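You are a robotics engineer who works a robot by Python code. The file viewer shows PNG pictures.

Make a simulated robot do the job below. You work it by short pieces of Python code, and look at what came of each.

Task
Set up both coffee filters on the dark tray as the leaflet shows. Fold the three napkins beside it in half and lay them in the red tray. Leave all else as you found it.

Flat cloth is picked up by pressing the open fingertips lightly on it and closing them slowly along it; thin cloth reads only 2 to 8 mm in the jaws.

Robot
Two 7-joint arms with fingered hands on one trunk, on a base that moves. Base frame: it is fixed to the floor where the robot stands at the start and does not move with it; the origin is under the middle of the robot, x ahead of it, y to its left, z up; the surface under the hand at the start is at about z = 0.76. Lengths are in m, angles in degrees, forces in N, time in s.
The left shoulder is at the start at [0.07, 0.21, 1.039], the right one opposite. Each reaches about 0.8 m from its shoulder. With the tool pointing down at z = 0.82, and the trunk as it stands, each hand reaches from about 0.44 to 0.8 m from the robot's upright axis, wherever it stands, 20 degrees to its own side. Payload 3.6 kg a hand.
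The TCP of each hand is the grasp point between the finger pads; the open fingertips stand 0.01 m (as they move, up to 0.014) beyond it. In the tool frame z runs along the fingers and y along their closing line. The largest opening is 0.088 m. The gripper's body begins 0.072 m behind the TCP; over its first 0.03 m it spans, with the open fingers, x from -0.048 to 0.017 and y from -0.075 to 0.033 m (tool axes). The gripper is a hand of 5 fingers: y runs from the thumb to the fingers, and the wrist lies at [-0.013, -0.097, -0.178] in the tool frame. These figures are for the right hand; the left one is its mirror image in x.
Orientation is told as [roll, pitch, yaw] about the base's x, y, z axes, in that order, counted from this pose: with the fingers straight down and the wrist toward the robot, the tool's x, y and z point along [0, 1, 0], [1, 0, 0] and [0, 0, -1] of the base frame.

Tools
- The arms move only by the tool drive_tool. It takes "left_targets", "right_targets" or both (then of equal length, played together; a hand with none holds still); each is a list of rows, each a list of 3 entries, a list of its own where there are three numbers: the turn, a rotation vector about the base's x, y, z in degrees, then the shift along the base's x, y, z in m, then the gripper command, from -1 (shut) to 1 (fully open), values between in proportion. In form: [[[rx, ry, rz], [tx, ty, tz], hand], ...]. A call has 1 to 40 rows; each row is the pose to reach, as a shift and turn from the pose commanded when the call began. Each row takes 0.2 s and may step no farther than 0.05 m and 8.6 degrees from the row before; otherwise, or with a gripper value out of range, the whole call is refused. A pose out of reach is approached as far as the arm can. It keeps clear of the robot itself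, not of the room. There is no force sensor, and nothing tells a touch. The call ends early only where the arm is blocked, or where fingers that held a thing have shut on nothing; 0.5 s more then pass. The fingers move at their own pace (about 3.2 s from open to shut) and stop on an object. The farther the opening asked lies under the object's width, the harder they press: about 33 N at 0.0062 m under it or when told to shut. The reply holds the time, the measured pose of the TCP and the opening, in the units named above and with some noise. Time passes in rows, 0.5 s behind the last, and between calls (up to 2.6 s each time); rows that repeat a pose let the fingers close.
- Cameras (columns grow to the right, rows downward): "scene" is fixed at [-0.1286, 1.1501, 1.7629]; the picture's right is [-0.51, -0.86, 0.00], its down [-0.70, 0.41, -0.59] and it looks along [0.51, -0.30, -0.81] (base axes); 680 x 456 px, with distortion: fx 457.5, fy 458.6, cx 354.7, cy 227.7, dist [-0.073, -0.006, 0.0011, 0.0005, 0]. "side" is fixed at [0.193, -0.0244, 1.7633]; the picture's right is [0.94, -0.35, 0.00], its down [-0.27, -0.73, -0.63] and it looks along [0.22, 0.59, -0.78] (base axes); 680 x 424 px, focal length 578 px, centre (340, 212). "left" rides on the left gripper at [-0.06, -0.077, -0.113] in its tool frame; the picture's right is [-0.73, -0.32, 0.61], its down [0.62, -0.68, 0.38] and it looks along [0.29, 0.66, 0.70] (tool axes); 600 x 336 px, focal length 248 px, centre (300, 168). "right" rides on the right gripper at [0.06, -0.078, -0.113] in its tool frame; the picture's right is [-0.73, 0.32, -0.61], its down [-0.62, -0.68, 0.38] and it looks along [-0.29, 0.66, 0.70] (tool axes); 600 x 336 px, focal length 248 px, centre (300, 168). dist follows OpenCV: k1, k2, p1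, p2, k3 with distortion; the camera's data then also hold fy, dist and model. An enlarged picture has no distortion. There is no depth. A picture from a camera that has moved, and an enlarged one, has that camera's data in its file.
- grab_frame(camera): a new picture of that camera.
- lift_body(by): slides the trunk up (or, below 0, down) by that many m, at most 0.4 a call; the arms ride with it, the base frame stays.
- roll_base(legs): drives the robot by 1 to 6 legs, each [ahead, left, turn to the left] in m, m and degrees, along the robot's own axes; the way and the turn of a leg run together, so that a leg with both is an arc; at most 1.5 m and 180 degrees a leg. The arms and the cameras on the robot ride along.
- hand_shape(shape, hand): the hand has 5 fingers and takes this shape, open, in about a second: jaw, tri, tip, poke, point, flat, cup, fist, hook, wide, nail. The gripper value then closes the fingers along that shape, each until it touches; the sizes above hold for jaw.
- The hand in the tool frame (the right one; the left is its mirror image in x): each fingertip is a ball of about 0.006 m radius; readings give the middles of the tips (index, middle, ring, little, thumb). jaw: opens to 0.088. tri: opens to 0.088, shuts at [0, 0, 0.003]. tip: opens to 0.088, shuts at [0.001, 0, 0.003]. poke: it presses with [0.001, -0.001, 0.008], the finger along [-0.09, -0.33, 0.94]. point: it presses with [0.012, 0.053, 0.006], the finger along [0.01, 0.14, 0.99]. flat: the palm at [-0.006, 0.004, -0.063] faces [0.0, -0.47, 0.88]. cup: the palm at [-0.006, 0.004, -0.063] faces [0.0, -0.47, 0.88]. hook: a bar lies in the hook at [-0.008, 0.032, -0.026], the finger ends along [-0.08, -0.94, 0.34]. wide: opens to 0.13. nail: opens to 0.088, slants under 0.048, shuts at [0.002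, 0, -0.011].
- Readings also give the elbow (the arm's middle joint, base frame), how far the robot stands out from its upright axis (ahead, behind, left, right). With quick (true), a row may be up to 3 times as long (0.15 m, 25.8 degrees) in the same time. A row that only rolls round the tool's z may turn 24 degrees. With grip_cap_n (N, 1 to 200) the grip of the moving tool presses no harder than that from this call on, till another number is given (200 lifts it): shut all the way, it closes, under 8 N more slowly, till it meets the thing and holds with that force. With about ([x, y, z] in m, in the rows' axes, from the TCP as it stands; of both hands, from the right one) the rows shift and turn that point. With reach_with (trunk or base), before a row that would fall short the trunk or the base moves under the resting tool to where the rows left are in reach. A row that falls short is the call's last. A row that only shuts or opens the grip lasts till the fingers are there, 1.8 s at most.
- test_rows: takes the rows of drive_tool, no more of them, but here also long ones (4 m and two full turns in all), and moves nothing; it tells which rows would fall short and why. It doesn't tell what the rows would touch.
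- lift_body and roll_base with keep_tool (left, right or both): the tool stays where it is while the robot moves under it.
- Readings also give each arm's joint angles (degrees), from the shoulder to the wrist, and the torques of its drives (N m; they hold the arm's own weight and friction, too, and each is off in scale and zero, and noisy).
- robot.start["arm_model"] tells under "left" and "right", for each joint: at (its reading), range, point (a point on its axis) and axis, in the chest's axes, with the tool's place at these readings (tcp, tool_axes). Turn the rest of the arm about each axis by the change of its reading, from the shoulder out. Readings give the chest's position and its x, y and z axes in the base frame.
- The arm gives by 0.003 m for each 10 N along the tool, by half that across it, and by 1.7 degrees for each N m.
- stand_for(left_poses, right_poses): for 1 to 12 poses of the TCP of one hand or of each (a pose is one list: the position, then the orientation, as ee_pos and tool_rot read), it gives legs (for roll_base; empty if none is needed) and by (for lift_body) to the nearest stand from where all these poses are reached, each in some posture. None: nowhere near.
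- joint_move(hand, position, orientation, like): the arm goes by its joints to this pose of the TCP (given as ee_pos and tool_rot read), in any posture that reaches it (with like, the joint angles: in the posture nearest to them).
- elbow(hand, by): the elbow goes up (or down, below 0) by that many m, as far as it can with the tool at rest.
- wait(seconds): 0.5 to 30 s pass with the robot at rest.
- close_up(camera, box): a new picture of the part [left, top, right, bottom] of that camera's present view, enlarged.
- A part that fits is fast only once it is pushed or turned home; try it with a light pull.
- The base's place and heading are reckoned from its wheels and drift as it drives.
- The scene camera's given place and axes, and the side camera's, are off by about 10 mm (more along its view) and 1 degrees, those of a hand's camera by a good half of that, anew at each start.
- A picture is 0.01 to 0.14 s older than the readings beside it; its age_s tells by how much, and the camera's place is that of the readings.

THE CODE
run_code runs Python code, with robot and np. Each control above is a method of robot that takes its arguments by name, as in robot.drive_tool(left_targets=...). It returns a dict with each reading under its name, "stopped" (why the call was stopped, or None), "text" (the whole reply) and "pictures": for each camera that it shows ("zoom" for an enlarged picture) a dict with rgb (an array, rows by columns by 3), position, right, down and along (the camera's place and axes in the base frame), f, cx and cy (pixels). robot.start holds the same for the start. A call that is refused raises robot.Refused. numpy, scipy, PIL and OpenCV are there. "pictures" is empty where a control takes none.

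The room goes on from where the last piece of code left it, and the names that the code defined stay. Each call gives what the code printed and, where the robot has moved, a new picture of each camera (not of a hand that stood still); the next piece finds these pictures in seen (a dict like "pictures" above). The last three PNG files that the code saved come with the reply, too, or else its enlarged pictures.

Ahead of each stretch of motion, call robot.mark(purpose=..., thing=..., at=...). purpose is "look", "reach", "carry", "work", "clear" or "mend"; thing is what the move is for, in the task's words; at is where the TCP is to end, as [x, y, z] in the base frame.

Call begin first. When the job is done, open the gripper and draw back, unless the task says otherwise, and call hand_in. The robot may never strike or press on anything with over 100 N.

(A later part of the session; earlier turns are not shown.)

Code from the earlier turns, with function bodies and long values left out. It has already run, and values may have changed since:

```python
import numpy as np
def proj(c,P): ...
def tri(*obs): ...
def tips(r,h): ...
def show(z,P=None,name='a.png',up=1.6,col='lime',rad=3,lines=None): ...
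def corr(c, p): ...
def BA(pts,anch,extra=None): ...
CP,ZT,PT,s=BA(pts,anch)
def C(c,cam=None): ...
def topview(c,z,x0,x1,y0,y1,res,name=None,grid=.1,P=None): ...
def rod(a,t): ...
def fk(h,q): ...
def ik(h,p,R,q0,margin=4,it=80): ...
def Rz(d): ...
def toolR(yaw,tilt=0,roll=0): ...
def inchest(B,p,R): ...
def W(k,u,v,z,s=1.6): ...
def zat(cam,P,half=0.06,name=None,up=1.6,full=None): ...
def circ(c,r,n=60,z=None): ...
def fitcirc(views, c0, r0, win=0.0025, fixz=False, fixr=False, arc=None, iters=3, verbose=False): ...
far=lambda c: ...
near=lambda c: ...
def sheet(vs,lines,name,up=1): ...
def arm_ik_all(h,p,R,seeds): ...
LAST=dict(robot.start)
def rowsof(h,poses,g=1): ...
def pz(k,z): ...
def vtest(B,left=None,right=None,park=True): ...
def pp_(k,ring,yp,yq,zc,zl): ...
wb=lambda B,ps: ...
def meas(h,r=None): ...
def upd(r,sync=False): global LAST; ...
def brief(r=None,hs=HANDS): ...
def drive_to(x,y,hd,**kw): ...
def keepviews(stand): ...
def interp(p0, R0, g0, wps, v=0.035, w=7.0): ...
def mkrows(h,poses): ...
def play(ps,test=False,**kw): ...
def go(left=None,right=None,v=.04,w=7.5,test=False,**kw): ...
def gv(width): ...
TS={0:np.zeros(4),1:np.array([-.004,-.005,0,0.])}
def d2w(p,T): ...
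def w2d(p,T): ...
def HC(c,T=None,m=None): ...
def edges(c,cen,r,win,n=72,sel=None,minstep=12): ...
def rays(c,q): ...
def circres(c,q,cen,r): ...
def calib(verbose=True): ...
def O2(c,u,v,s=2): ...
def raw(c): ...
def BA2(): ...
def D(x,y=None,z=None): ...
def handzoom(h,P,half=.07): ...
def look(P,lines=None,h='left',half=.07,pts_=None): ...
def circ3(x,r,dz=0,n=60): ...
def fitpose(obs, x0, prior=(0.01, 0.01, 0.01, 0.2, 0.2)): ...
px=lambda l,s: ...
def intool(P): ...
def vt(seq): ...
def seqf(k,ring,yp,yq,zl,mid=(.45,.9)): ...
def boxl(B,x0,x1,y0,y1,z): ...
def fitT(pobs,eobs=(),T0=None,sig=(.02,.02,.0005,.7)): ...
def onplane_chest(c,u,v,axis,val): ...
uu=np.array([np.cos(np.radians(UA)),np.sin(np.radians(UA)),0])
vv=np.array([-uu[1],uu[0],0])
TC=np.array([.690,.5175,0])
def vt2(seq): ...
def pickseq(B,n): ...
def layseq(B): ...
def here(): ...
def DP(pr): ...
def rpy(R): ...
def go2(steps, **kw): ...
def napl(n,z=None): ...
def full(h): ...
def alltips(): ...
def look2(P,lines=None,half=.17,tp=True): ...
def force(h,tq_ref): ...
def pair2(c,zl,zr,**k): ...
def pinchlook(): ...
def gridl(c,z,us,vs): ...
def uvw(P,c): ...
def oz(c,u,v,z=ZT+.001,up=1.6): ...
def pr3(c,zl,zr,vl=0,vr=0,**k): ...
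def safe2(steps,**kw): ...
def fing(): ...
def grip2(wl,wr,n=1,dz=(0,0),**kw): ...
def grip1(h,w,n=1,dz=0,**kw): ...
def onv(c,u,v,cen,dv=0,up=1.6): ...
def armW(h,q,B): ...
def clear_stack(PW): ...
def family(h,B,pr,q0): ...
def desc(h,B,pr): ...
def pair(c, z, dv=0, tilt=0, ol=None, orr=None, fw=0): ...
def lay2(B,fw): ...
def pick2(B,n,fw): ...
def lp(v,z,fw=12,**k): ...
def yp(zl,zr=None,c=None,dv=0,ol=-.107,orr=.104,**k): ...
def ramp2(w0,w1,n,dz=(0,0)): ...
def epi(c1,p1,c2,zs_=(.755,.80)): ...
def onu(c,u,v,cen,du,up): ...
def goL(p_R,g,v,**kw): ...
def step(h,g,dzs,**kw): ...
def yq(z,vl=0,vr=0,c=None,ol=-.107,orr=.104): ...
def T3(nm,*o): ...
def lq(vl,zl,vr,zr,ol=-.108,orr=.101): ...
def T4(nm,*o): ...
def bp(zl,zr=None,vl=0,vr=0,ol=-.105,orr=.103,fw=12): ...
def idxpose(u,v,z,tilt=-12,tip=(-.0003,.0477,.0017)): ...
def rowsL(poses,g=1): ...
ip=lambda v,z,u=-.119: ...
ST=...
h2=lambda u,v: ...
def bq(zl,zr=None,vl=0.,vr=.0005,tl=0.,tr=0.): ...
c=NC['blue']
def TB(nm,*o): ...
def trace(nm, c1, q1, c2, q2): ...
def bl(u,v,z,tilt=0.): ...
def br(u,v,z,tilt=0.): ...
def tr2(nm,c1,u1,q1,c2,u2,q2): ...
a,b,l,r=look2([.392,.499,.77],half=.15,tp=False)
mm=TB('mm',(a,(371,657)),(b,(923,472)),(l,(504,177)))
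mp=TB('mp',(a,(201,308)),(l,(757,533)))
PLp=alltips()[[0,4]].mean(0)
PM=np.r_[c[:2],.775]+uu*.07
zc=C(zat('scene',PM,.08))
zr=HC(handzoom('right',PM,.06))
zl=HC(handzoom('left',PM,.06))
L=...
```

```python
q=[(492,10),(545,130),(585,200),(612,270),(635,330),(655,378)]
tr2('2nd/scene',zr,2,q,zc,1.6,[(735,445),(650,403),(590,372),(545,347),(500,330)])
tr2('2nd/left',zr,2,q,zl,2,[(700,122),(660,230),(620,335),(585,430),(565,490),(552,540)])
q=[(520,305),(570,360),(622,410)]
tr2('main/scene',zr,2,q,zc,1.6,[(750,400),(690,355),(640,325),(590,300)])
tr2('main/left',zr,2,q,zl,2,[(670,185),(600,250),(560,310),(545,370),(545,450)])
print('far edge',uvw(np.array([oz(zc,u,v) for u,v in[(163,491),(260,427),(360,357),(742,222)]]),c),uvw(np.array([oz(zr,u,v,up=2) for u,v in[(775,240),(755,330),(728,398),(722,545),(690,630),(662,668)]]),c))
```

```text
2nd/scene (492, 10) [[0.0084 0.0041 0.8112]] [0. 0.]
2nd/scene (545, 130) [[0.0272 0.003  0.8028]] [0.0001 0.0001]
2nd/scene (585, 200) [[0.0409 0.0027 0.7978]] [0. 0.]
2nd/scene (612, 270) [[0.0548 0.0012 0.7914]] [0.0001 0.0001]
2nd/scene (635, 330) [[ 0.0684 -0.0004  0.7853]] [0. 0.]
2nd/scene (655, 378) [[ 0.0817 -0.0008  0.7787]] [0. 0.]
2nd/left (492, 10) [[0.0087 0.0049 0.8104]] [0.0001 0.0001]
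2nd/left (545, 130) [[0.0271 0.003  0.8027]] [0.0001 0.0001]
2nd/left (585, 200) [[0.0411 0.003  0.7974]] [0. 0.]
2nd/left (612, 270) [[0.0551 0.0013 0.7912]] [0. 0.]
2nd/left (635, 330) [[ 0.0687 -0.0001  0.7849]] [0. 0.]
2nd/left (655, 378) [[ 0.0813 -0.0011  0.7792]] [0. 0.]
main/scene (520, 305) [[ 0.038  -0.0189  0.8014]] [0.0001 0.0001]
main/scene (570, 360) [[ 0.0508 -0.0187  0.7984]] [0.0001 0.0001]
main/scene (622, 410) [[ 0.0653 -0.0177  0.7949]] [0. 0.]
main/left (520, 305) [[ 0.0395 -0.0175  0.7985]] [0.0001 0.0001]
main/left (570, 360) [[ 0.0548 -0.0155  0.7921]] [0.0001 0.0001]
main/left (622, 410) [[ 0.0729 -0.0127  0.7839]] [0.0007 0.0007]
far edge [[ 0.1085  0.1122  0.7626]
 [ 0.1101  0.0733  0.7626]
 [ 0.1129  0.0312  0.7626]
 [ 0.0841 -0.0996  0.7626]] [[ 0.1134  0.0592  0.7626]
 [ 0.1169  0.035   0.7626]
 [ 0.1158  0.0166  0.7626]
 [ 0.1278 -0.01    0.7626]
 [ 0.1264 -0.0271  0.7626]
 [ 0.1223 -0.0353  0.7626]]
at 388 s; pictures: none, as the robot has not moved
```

```python
robot.mark(purpose='reach',thing='blue napkin',at=[float(x) for x in DP(br(.069,.001,.7765))[0]])
go(right=[(*DP(br(.069,.001,.7765)),gv(.018),.009)])
robot.mark(purpose='work',thing='blue napkin',at=[float(x) for x in DP(br(.075,.008,.82))[0]])
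grip1('right',0,grip_cap_n=8)
go(right=[(*DP(br(.072,.003,.79)),-1,.008),(*DP(br(.077,.009,.815)),-1,.012)])
fing();print('tips',uvw(alltips()[[0,4,5,9]],c))
a,b,l,r=look2([.392,.499,.79],half=.15,tp=False)
```

```text
t 392.3 stopped None
left z 0.8314 w 0.0 idx [-0.0014  0.0065  0.0038] mid [ 0.0075 -0.0024 -0.0482] th [ 0.0015 -0.0046  0.0034] F [-2.6  2.9  2.2]
right z 0.7762 w 0.0 idx [0.0007 0.004  0.0039] mid [-0.0065 -0.0028 -0.0444] th [-0.0005 -0.0074  0.0024] F [-1.2 -0.8  1.2]
left z 0.8315 w 0.0 idx [-0.0014  0.0065  0.0038] mid [ 0.0075 -0.0024 -0.0482] th [ 0.0015 -0.0046  0.0034] F [-2.8  2.4  2.4]
right z 0.8144 w 0.0 idx [0.0007 0.004  0.0039] mid [-0.0071 -0.0016 -0.0495] th [ 0.     -0.0059  0.0031] F [-2.6 -1.4  0.6]
tips [[-0.1008  0.009   0.8278]
 [-0.098   0.0201  0.8288]
 [ 0.0772  0.0126  0.8107]
 [ 0.0777  0.0027  0.8117]]
at 397 s; pictures: scene, right, side, a.png, b.png, c.png
```

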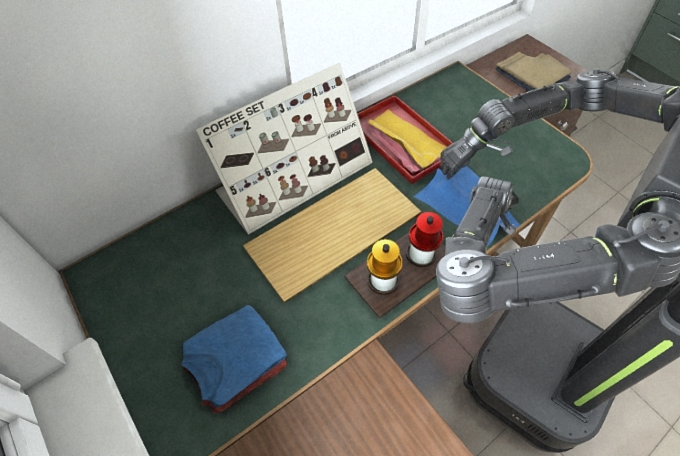

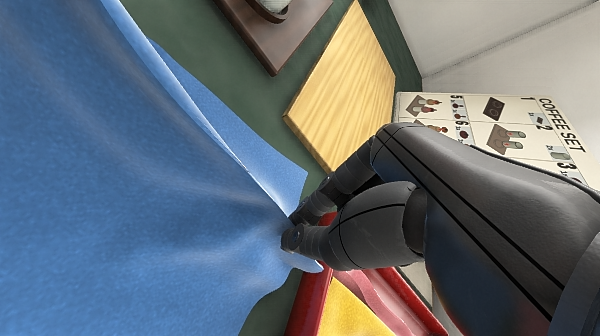

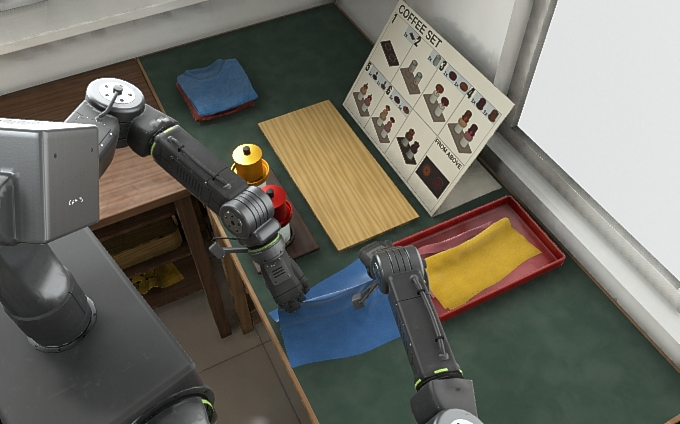

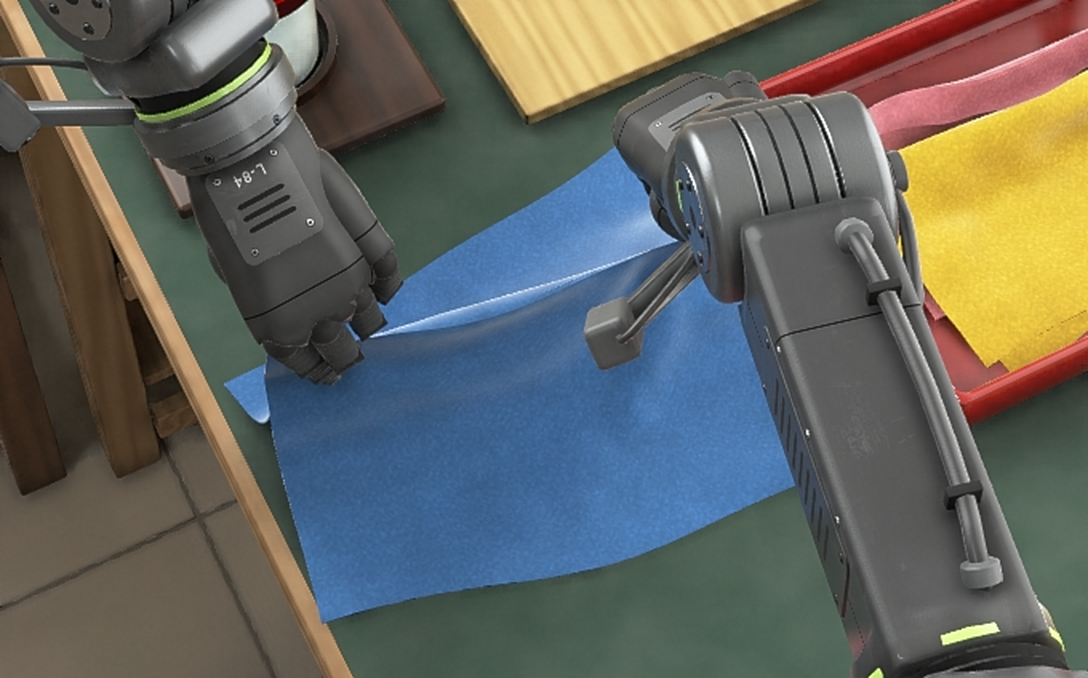

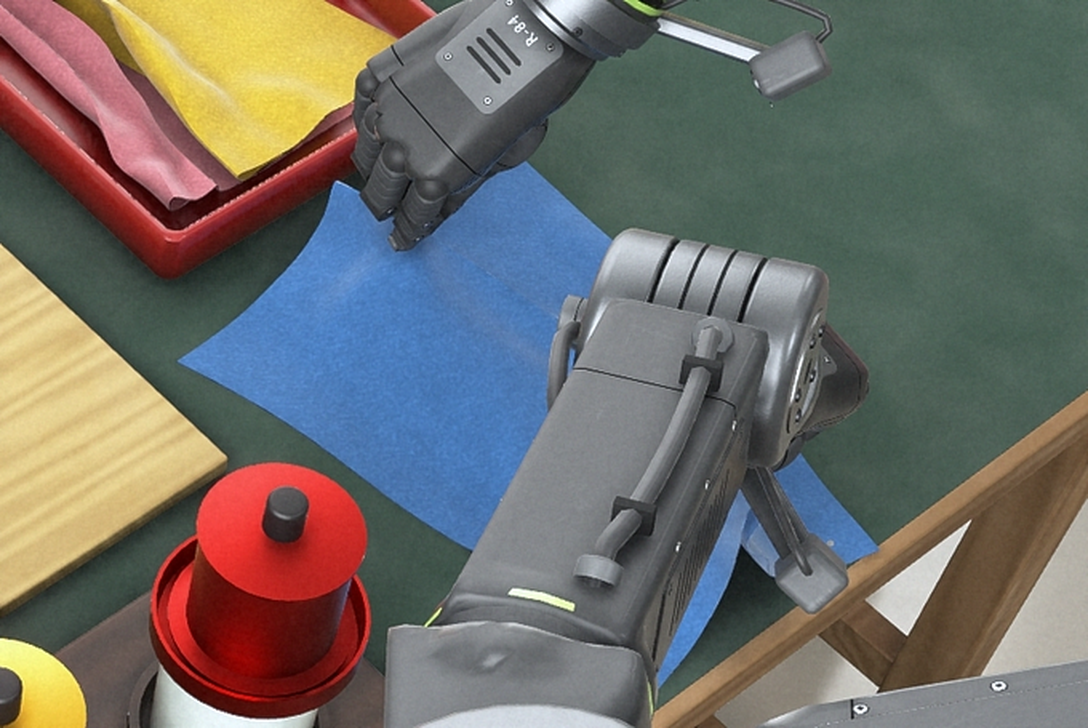

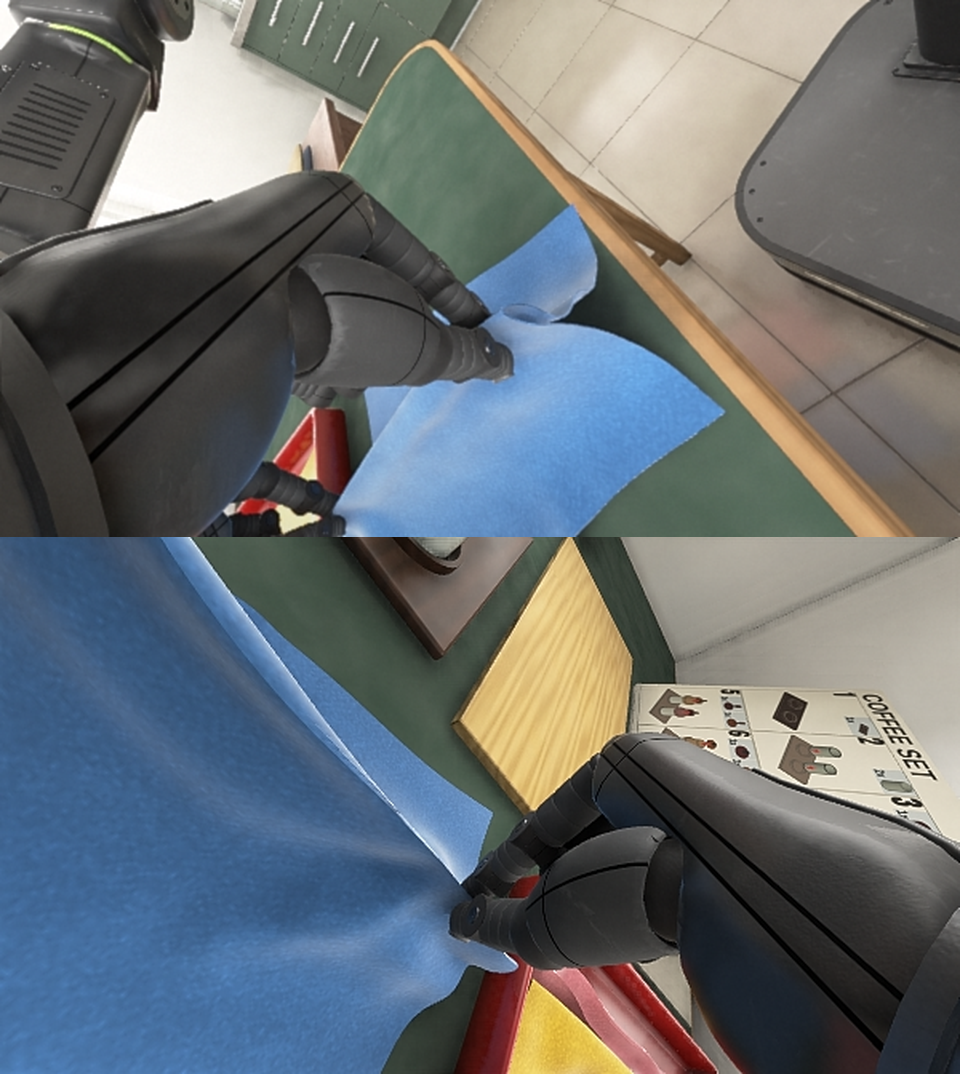

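```python
robot.mark(purpose='carry',thing='blue napkin',at=[float(x) for x in DP(bl(-.095,.008,.945))[0]])
safe2([((bl(-.099,.013,.85),br(.079,.010,.85)),-1,.014),((bl(-.095,.008,.945),br(.083,.010,.945)),-1,.018)])
brief();fing();print('tips',uvw(alltips()[[0,4,5,9]],c));print('clr',clear_stack(armW('left',LAST['left_joint angles'],here())))
a,b,l,r=look2([.392,.499,.87],half=.17,tp=False)
```

```text
t 400.4 stopped None base [-0.0198, 0.3316, 22.7] chest [-0.0173, 0.3281, 1.1494]
  left [0.3012, 0.5064, 0.9448] [12.0, 0.0, -83.0] w 0.0 cmd [0.3007 0.5063 0.945 ] q [89.4, 49.7, -95.1, 130.5, 93.5, -48.0, -31.7] elb [0.086, 0.831, 1.145]
  right [0.4773, 0.5285, 0.9441] [-12.1, 0.0, 96.9] w 0.0 cmd [0.4772 0.5294 0.945 ] q [71.6, 29.9, -71.0, 99.4, 70.9, -63.1, -12.6] elb [0.422, 0.142, 1.07]
left z 0.9448 w 0.0 idx [-0.0014  0.0065  0.0038] mid [ 0.0075 -0.0024 -0.0482] th [ 0.0015 -0.0046  0.0034] F [-5.7  6.8  3.2]
right z 0.9441 w 0.0 idx [0.0007 0.004  0.0039] mid [-0.0071 -0.0016 -0.0495] th [ 0.     -0.0059  0.0031] F [-3.9 -2.1 -0.7]
tips [[-0.095   0.0016  0.9411]
 [-0.0923  0.0127  0.9421]
 [ 0.0832  0.0131  0.9404]
 [ 0.0837  0.0032  0.9414]]
clr 0.10162797831222128
at 403 s; pictures: scene, right, left, side, a.png, b.png, c.png
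```

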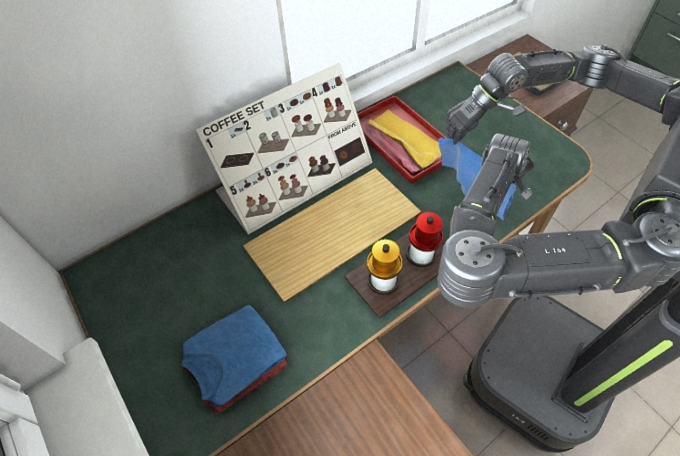

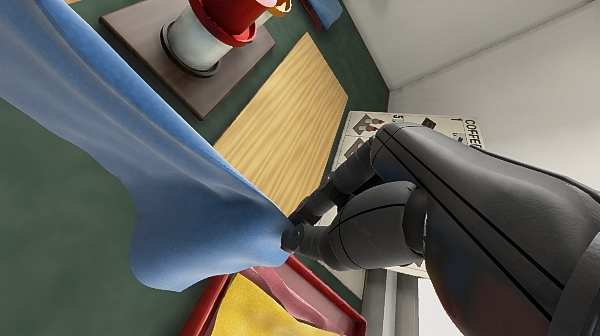

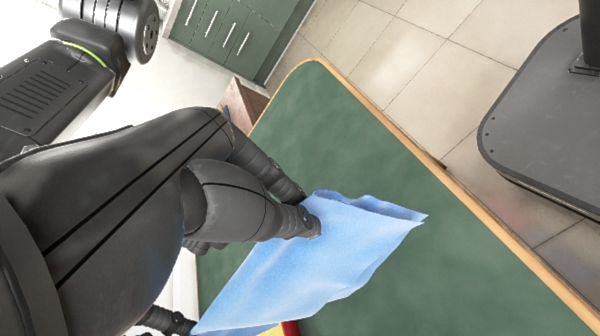

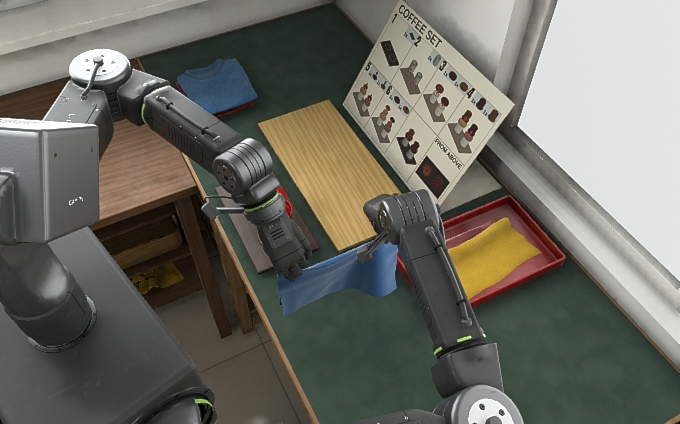

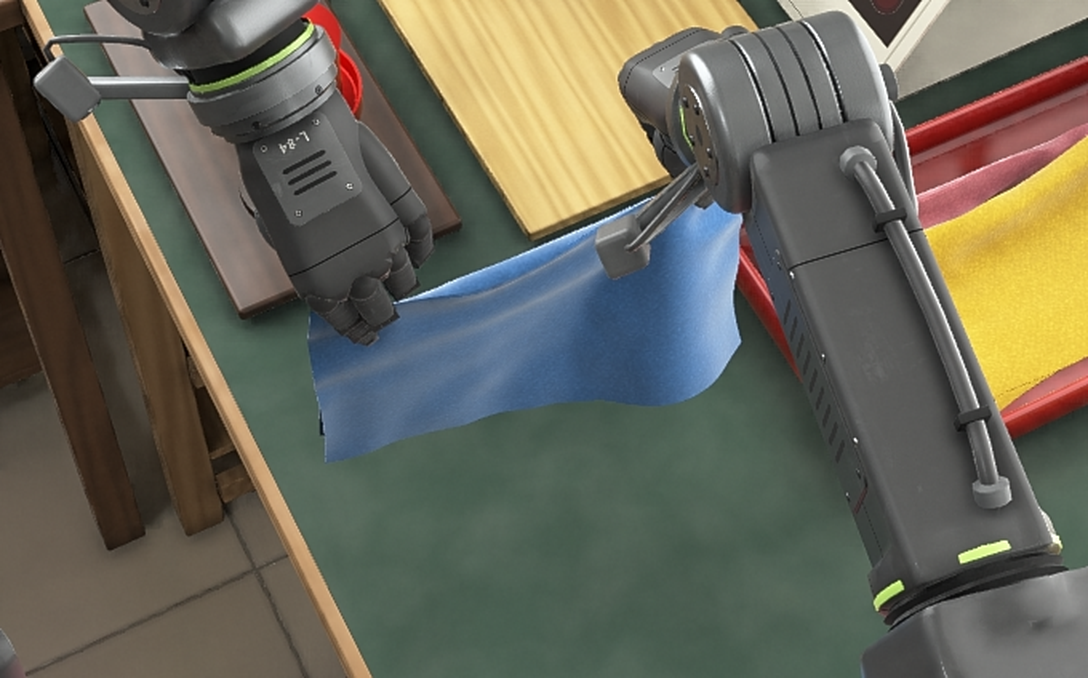

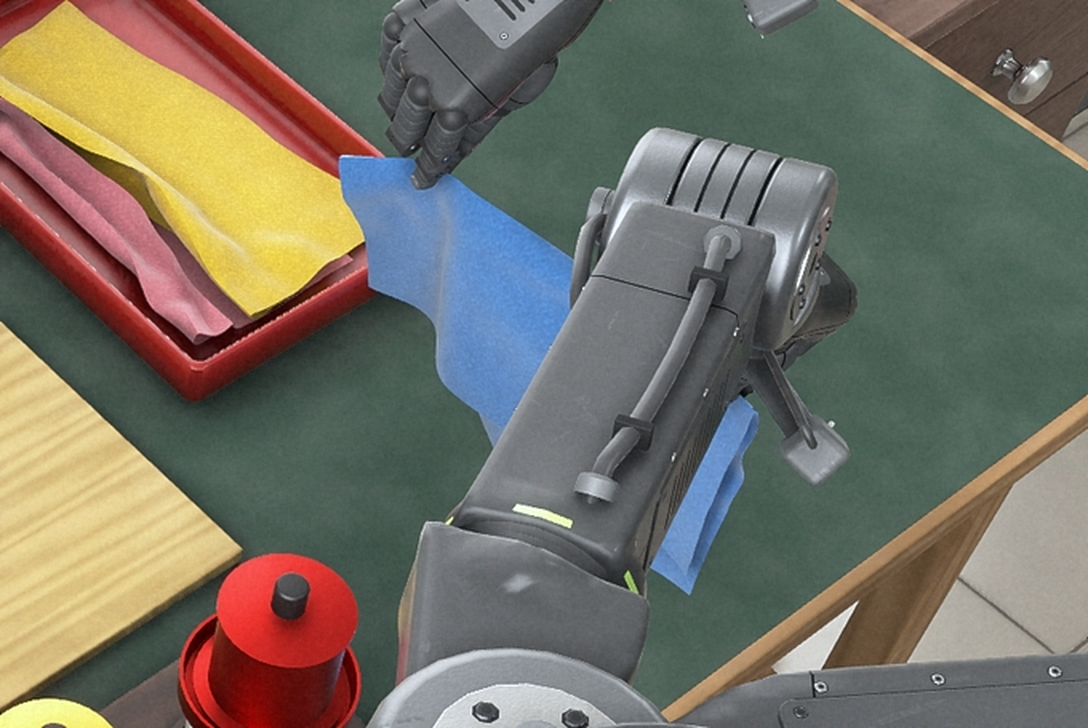

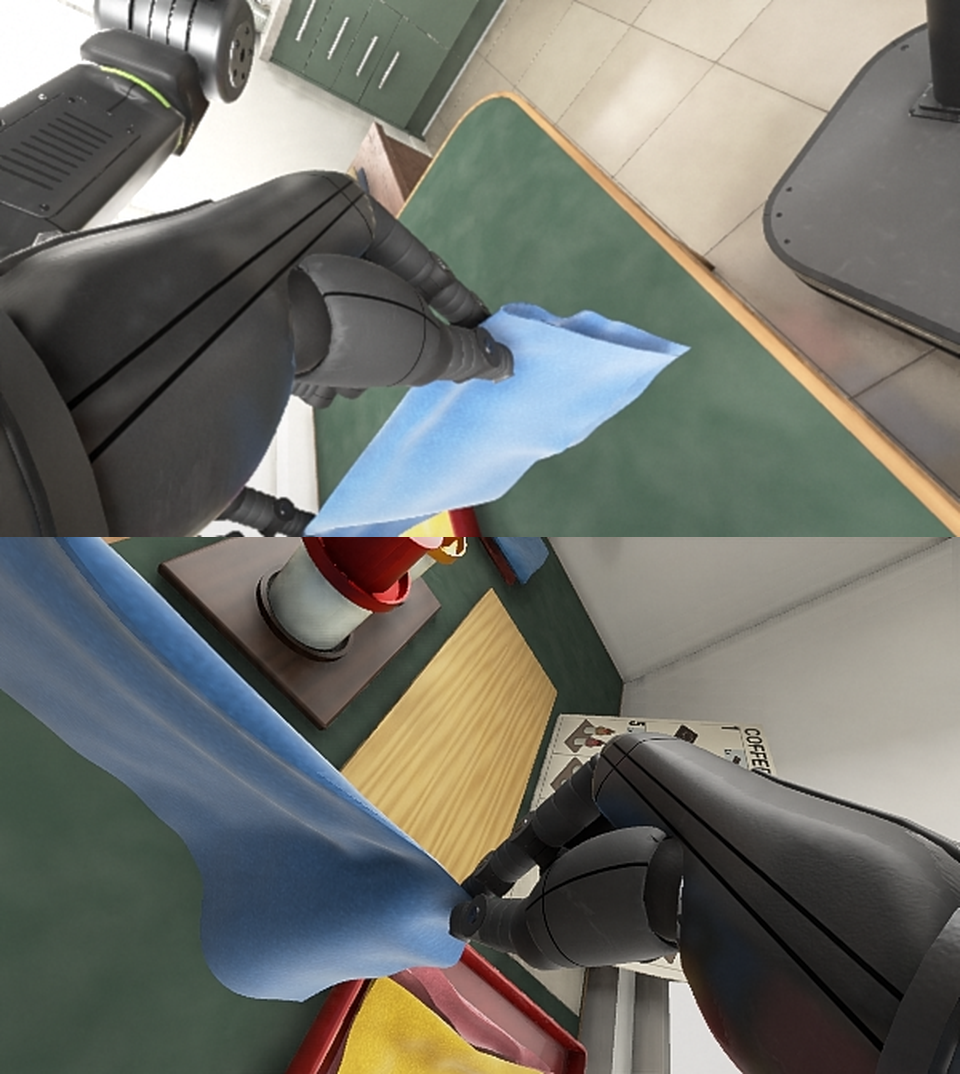

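```python
TB('near long',(a,(325,461)),(b,(690,595)),(l,(690,348)))
TB('near short',(a,(320,435)),(l,(678,357)))
TB('far crest end',(b,(340,157)),(r,(455,965-537.6)))
zc=C(zat('scene',np.r_[c[:2],.87]+uu*.09,.09));zr=HC(handzoom('right',np.r_[c[:2],.85]+uu*.08,.08));zl=HC(handzoom('left',np.r_[c[:2],.85]+uu*.02,.12))
show(zc,None,'a.png');show(zr,None,'b.png',2);show(zl,None,'c.png',2)
fs=C(full('scene'),'scene');fd=C(full('side'),'side')
for nm,q1,q2 in(('leaf bottom',(372,163),(433,215)),('leaf top',(340,65),(514,103))):
    p,e=tri((fs,*q1),(fd,*q2));print(nm,np.round(p,3),uvw(p,TC),e)
```

```text
near long [[-0.1212  0.0088  0.8288]] [0.0012 0.0008 0.0015]
near short [[-0.1189  0.0149  0.844 ]] [0.0002 0.0002]
far crest end [[0.1333 0.0085 0.9025]] [0.007 0.007]
leaf bottom [0.657 0.649 0.765] [[-0.0189  0.1346  0.7654]] [0.002790375113515736, 0.002790375113515647]
leaf top [0.803 0.669 1.023] [[0.1282 0.1384 1.0231]] [0.0043213505012892235, 0.0043213505012891186]
at 411 s; pictures: a.png, b.png, c.png
```

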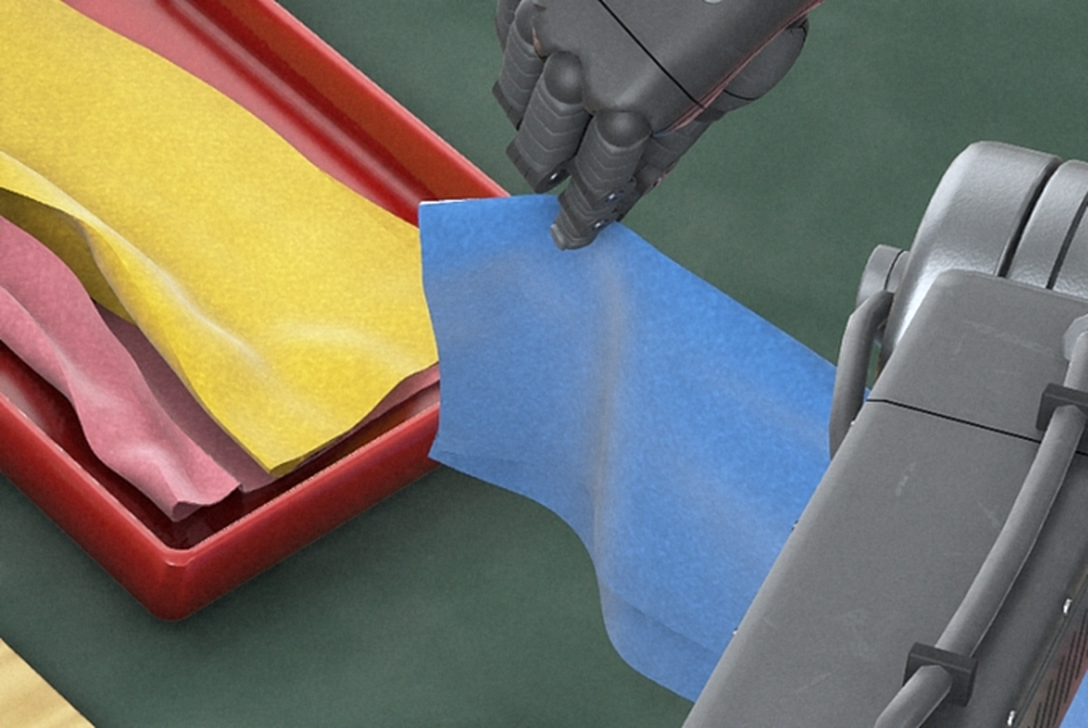

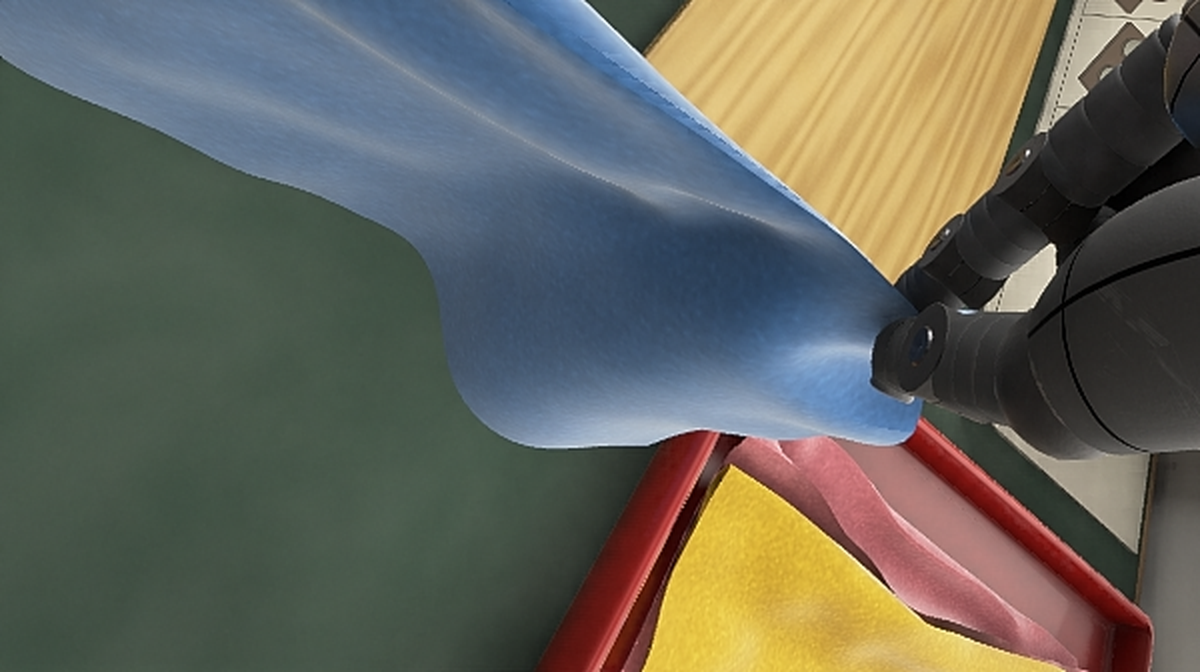

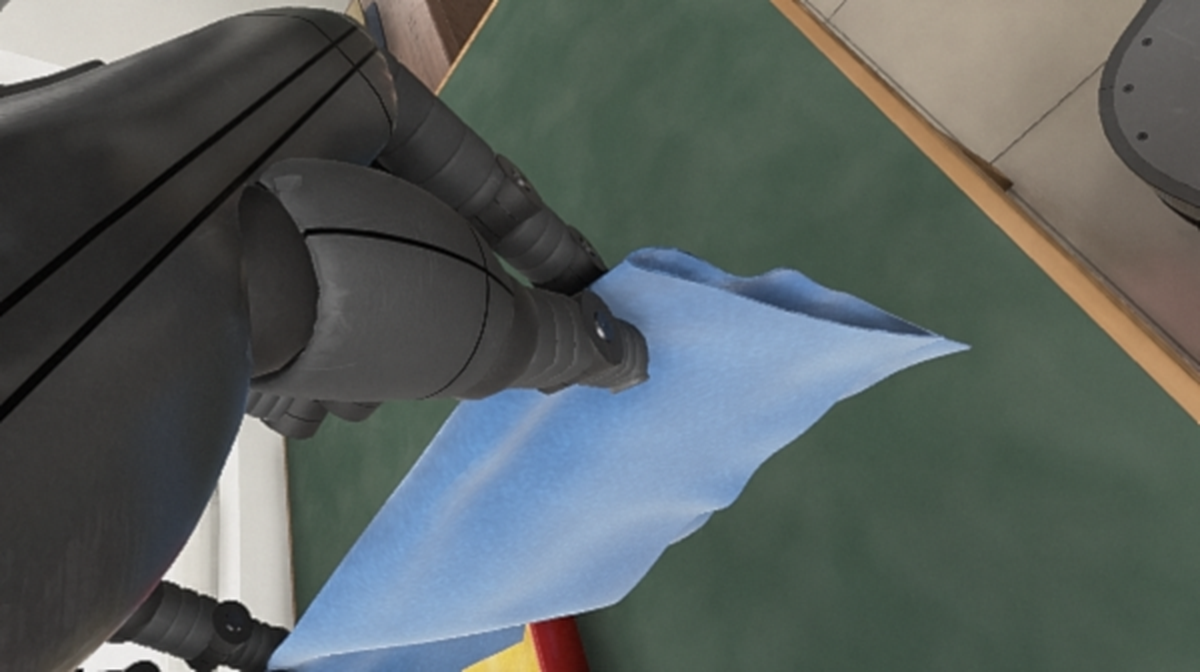

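```python
def lb(v,z,vr=None,zr=None): return pr3(TC,z,z if zr is None else zr,v,v if vr is None else vr,fw=12,ol=-.098,orr=.080)
Bt=(0.135,0.362,22.6,1.149)
print(vt2([(Bt,lb(-.12,.90)),(Bt,lb(-.07,.865)),(Bt,lb(-.02,.83)),(Bt,lb(.05,.79))]))
for s in np.linspace(0,1,5):
    B=tuple(np.array(here())+(np.array(Bt)-here())*s);print(round(clear_stack(armW('left',LAST['left_joint angles'],B)),3),end=' ')
robot.mark(purpose='carry',thing='blue napkin',at=[float(x) for x in DP(lb(.045,.795)[0])[0]])
drive_to(0.128,0.358,22.6);ST+=1;TS[ST]=TS[ST-1].copy();brief()
Vl=full('left');Vr=full('right')
P=np.array(list(PT.values()))
show(HC(Vl),P,'a.png',2);show(HC(Vr),P,'b.png',2)
zs=C(zat('side',[.62,.52,.8],.2));show(zs,np.vstack([P,alltips()]),'c.png')
for nm,V in(('l',Vl),('r',Vr)):
    for k in('bd_mm','bd_pm','bd_pp','dt_pm','rt_mp','rt_mm','rt_pm'):
        print(nm,k,np.round((proj(HC(V),PT[k])[0]+.5)*2-.5,1))
```

```text
every row is in reach
0.102 0.093 0.092 0.099 0.113 t 415.8 stopped None base [0.124, 0.351, 22.4] chest [0.1295, 0.3525, 1.1494]
  left [0.4476, 0.5309, 0.9441] [11.9, 0.0, -83.0] w 0.0 cmd [0.4476 0.5309 0.9441] q [89.3, 49.7, -95.1, 130.5, 93.5, -48.0, -31.6] elb [0.231, 0.855, 1.144]
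  right [0.6235, 0.5539, 0.9435] [-12.0, 0.0, 97.0] w 0.0 cmd [0.6235 0.5539 0.9435] q [71.6, 29.8, -71.0, 99.3, 70.9, -63.1, -12.5] elb [0.568, 0.167, 1.07]
l bd_mm [1069.4  748.4]
l bd_pm [702.7 877.7]
l bd_pp [-2763.7 -9541. ]
l dt_pm [1254.2  818.8]
l rt_mp [773.3 701.7]
l rt_mm [638.1 405.3]
l rt_pm [446.5 597.8]
r bd_mm [188.9  95. ]
r bd_pm [471.6 357.9]
r bd_pp [637.5 103.1]
r dt_pm [172.8  17.9]
r rt_mp [297.3 280.2]
r rt_mm [-242.6  738.5]
r rt_pm [547.  940.6]
at 418 s; pictures: scene, right, left, side, a.png, b.png, c.png
```

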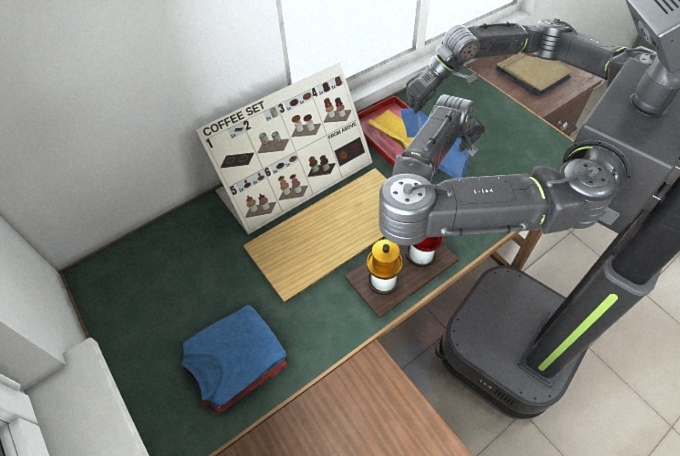

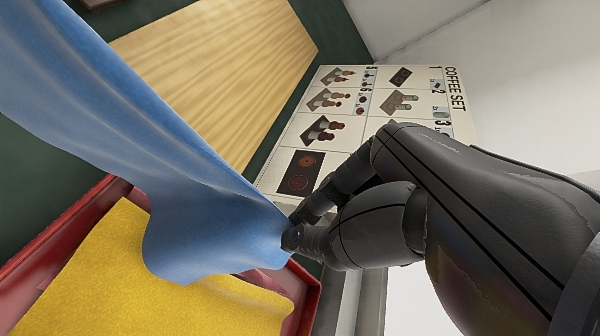

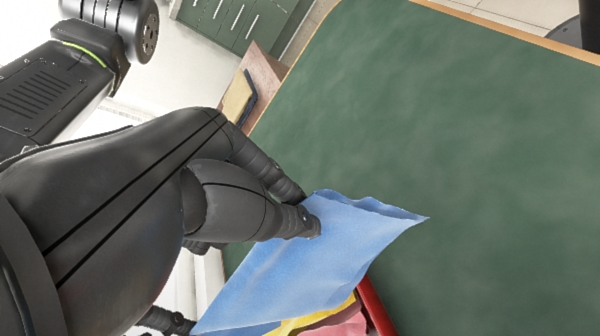

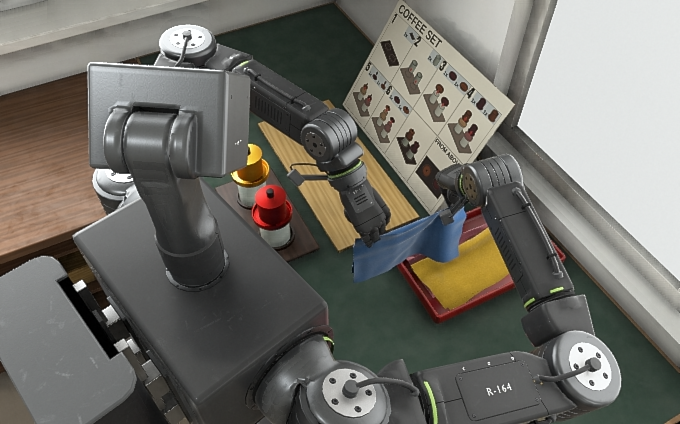

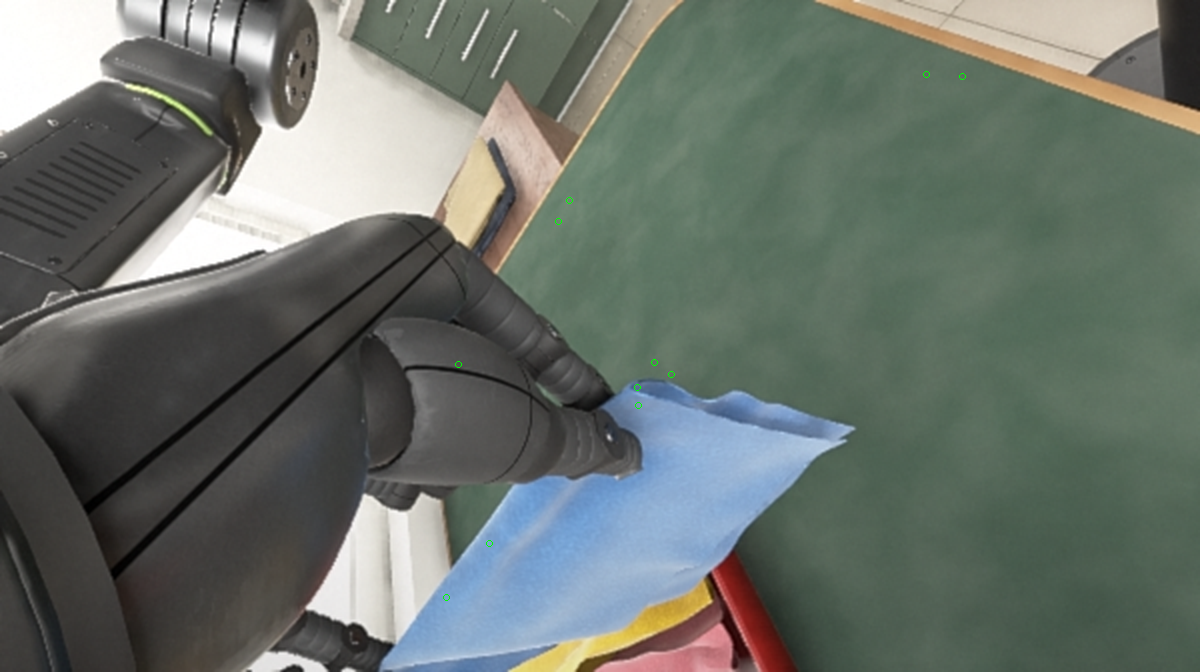

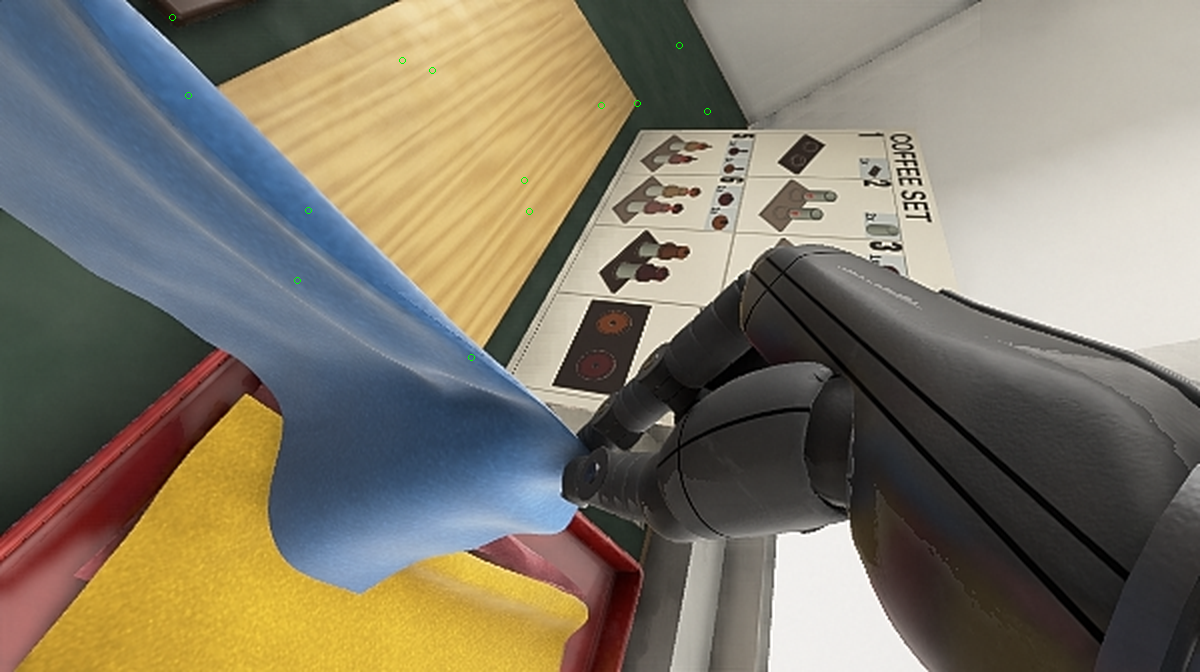

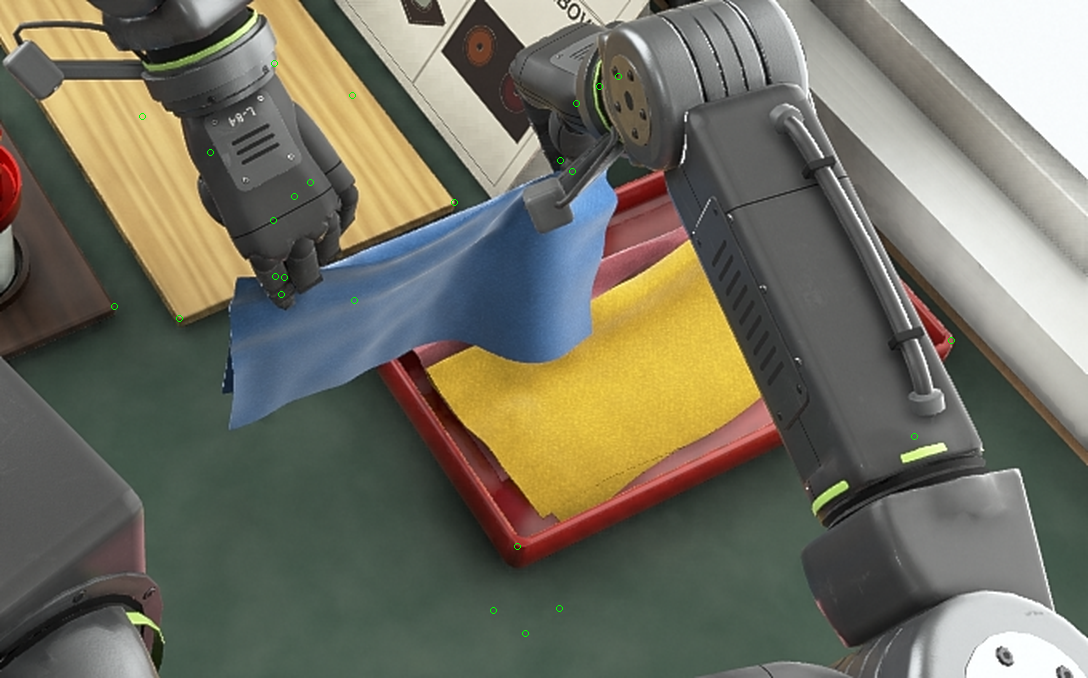

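```python
T,res=fitT([(Vr,*h2(178,17),PT['dt_pm'],1.5),(Vr,*h2(638,100),PT['bd_pp'],1.5)],sig=(.003,.003,.0005,.2));print(TS[ST],T);TS[ST]=T
Bh=here()
print(vt2([(Bh,lb(-.12,.90)),(Bh,lb(-.07,.865)),(Bh,lb(-.02,.83)),(Bh,lb(.05,.795))]))
midp=pr3(TC-uu*.04,.945,.945,-.085,-.085,fw=12,ol=-.098,orr=.080)
safe2([(midp,-1,.028),(lb(-.125,.93),-1,.02),(lb(-.125,.895),-1,.018)])
brief();print('clr',clear_stack(armW('left',LAST['left_joint angles'],here())))
q=np.array(LAST['left_joint angles'],float)
for v,z in((-.07,.865),(-.02,.83),(.02,.81),(.05,.795)):
    q,e=ik('left',*inchest(Bh,*lb(v,z)[0]),q,margin=1);PW=armW('left',q,Bh);print(v,np.round(PW[3],3),round(clear_stack(PW),3))
a,b,l,r=look2(np.r_[TC[:2],.82]-vv*.05,half=.17,tp=False)
```

```text
[-0.0008 -0.0103  0.0003 -0.7177] [-0.0007 -0.0127  0.0003 -0.7669]
every row is in reach
t 426.0 stopped None base [0.124, 0.351, 22.4] chest [0.1294, 0.351, 1.1494]
  left [0.6107, 0.3978, 0.895] [12.0, 0.1, -83.0] w 0.0 cmd [0.6113 0.3983 0.8947] q [83.1, 9.9, -95.1, 86.9, 94.1, -45.9, -36.8] elb [0.381, 0.711, 1.11]
  right [0.7873, 0.4188, 0.8956] [-12.1, -0.1, 97.0] w 0.0 cmd [0.788  0.4195 0.8947] q [66.4, 38.3, -62.1, 70.0, 90.7, -62.8, -56.9] elb [0.558, 0.118, 1.059]
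clr 0.13286217415244067
-0.07 [0.366 0.739 1.093] 0.11
-0.02 [0.342 0.764 1.074] 0.083
0.02 [0.323 0.781 1.063] 0.068
0.05 [0.309 0.79  1.055] 0.057
at 428 s; pictures: scene, right, left, side, a.png, b.png, c.png
```

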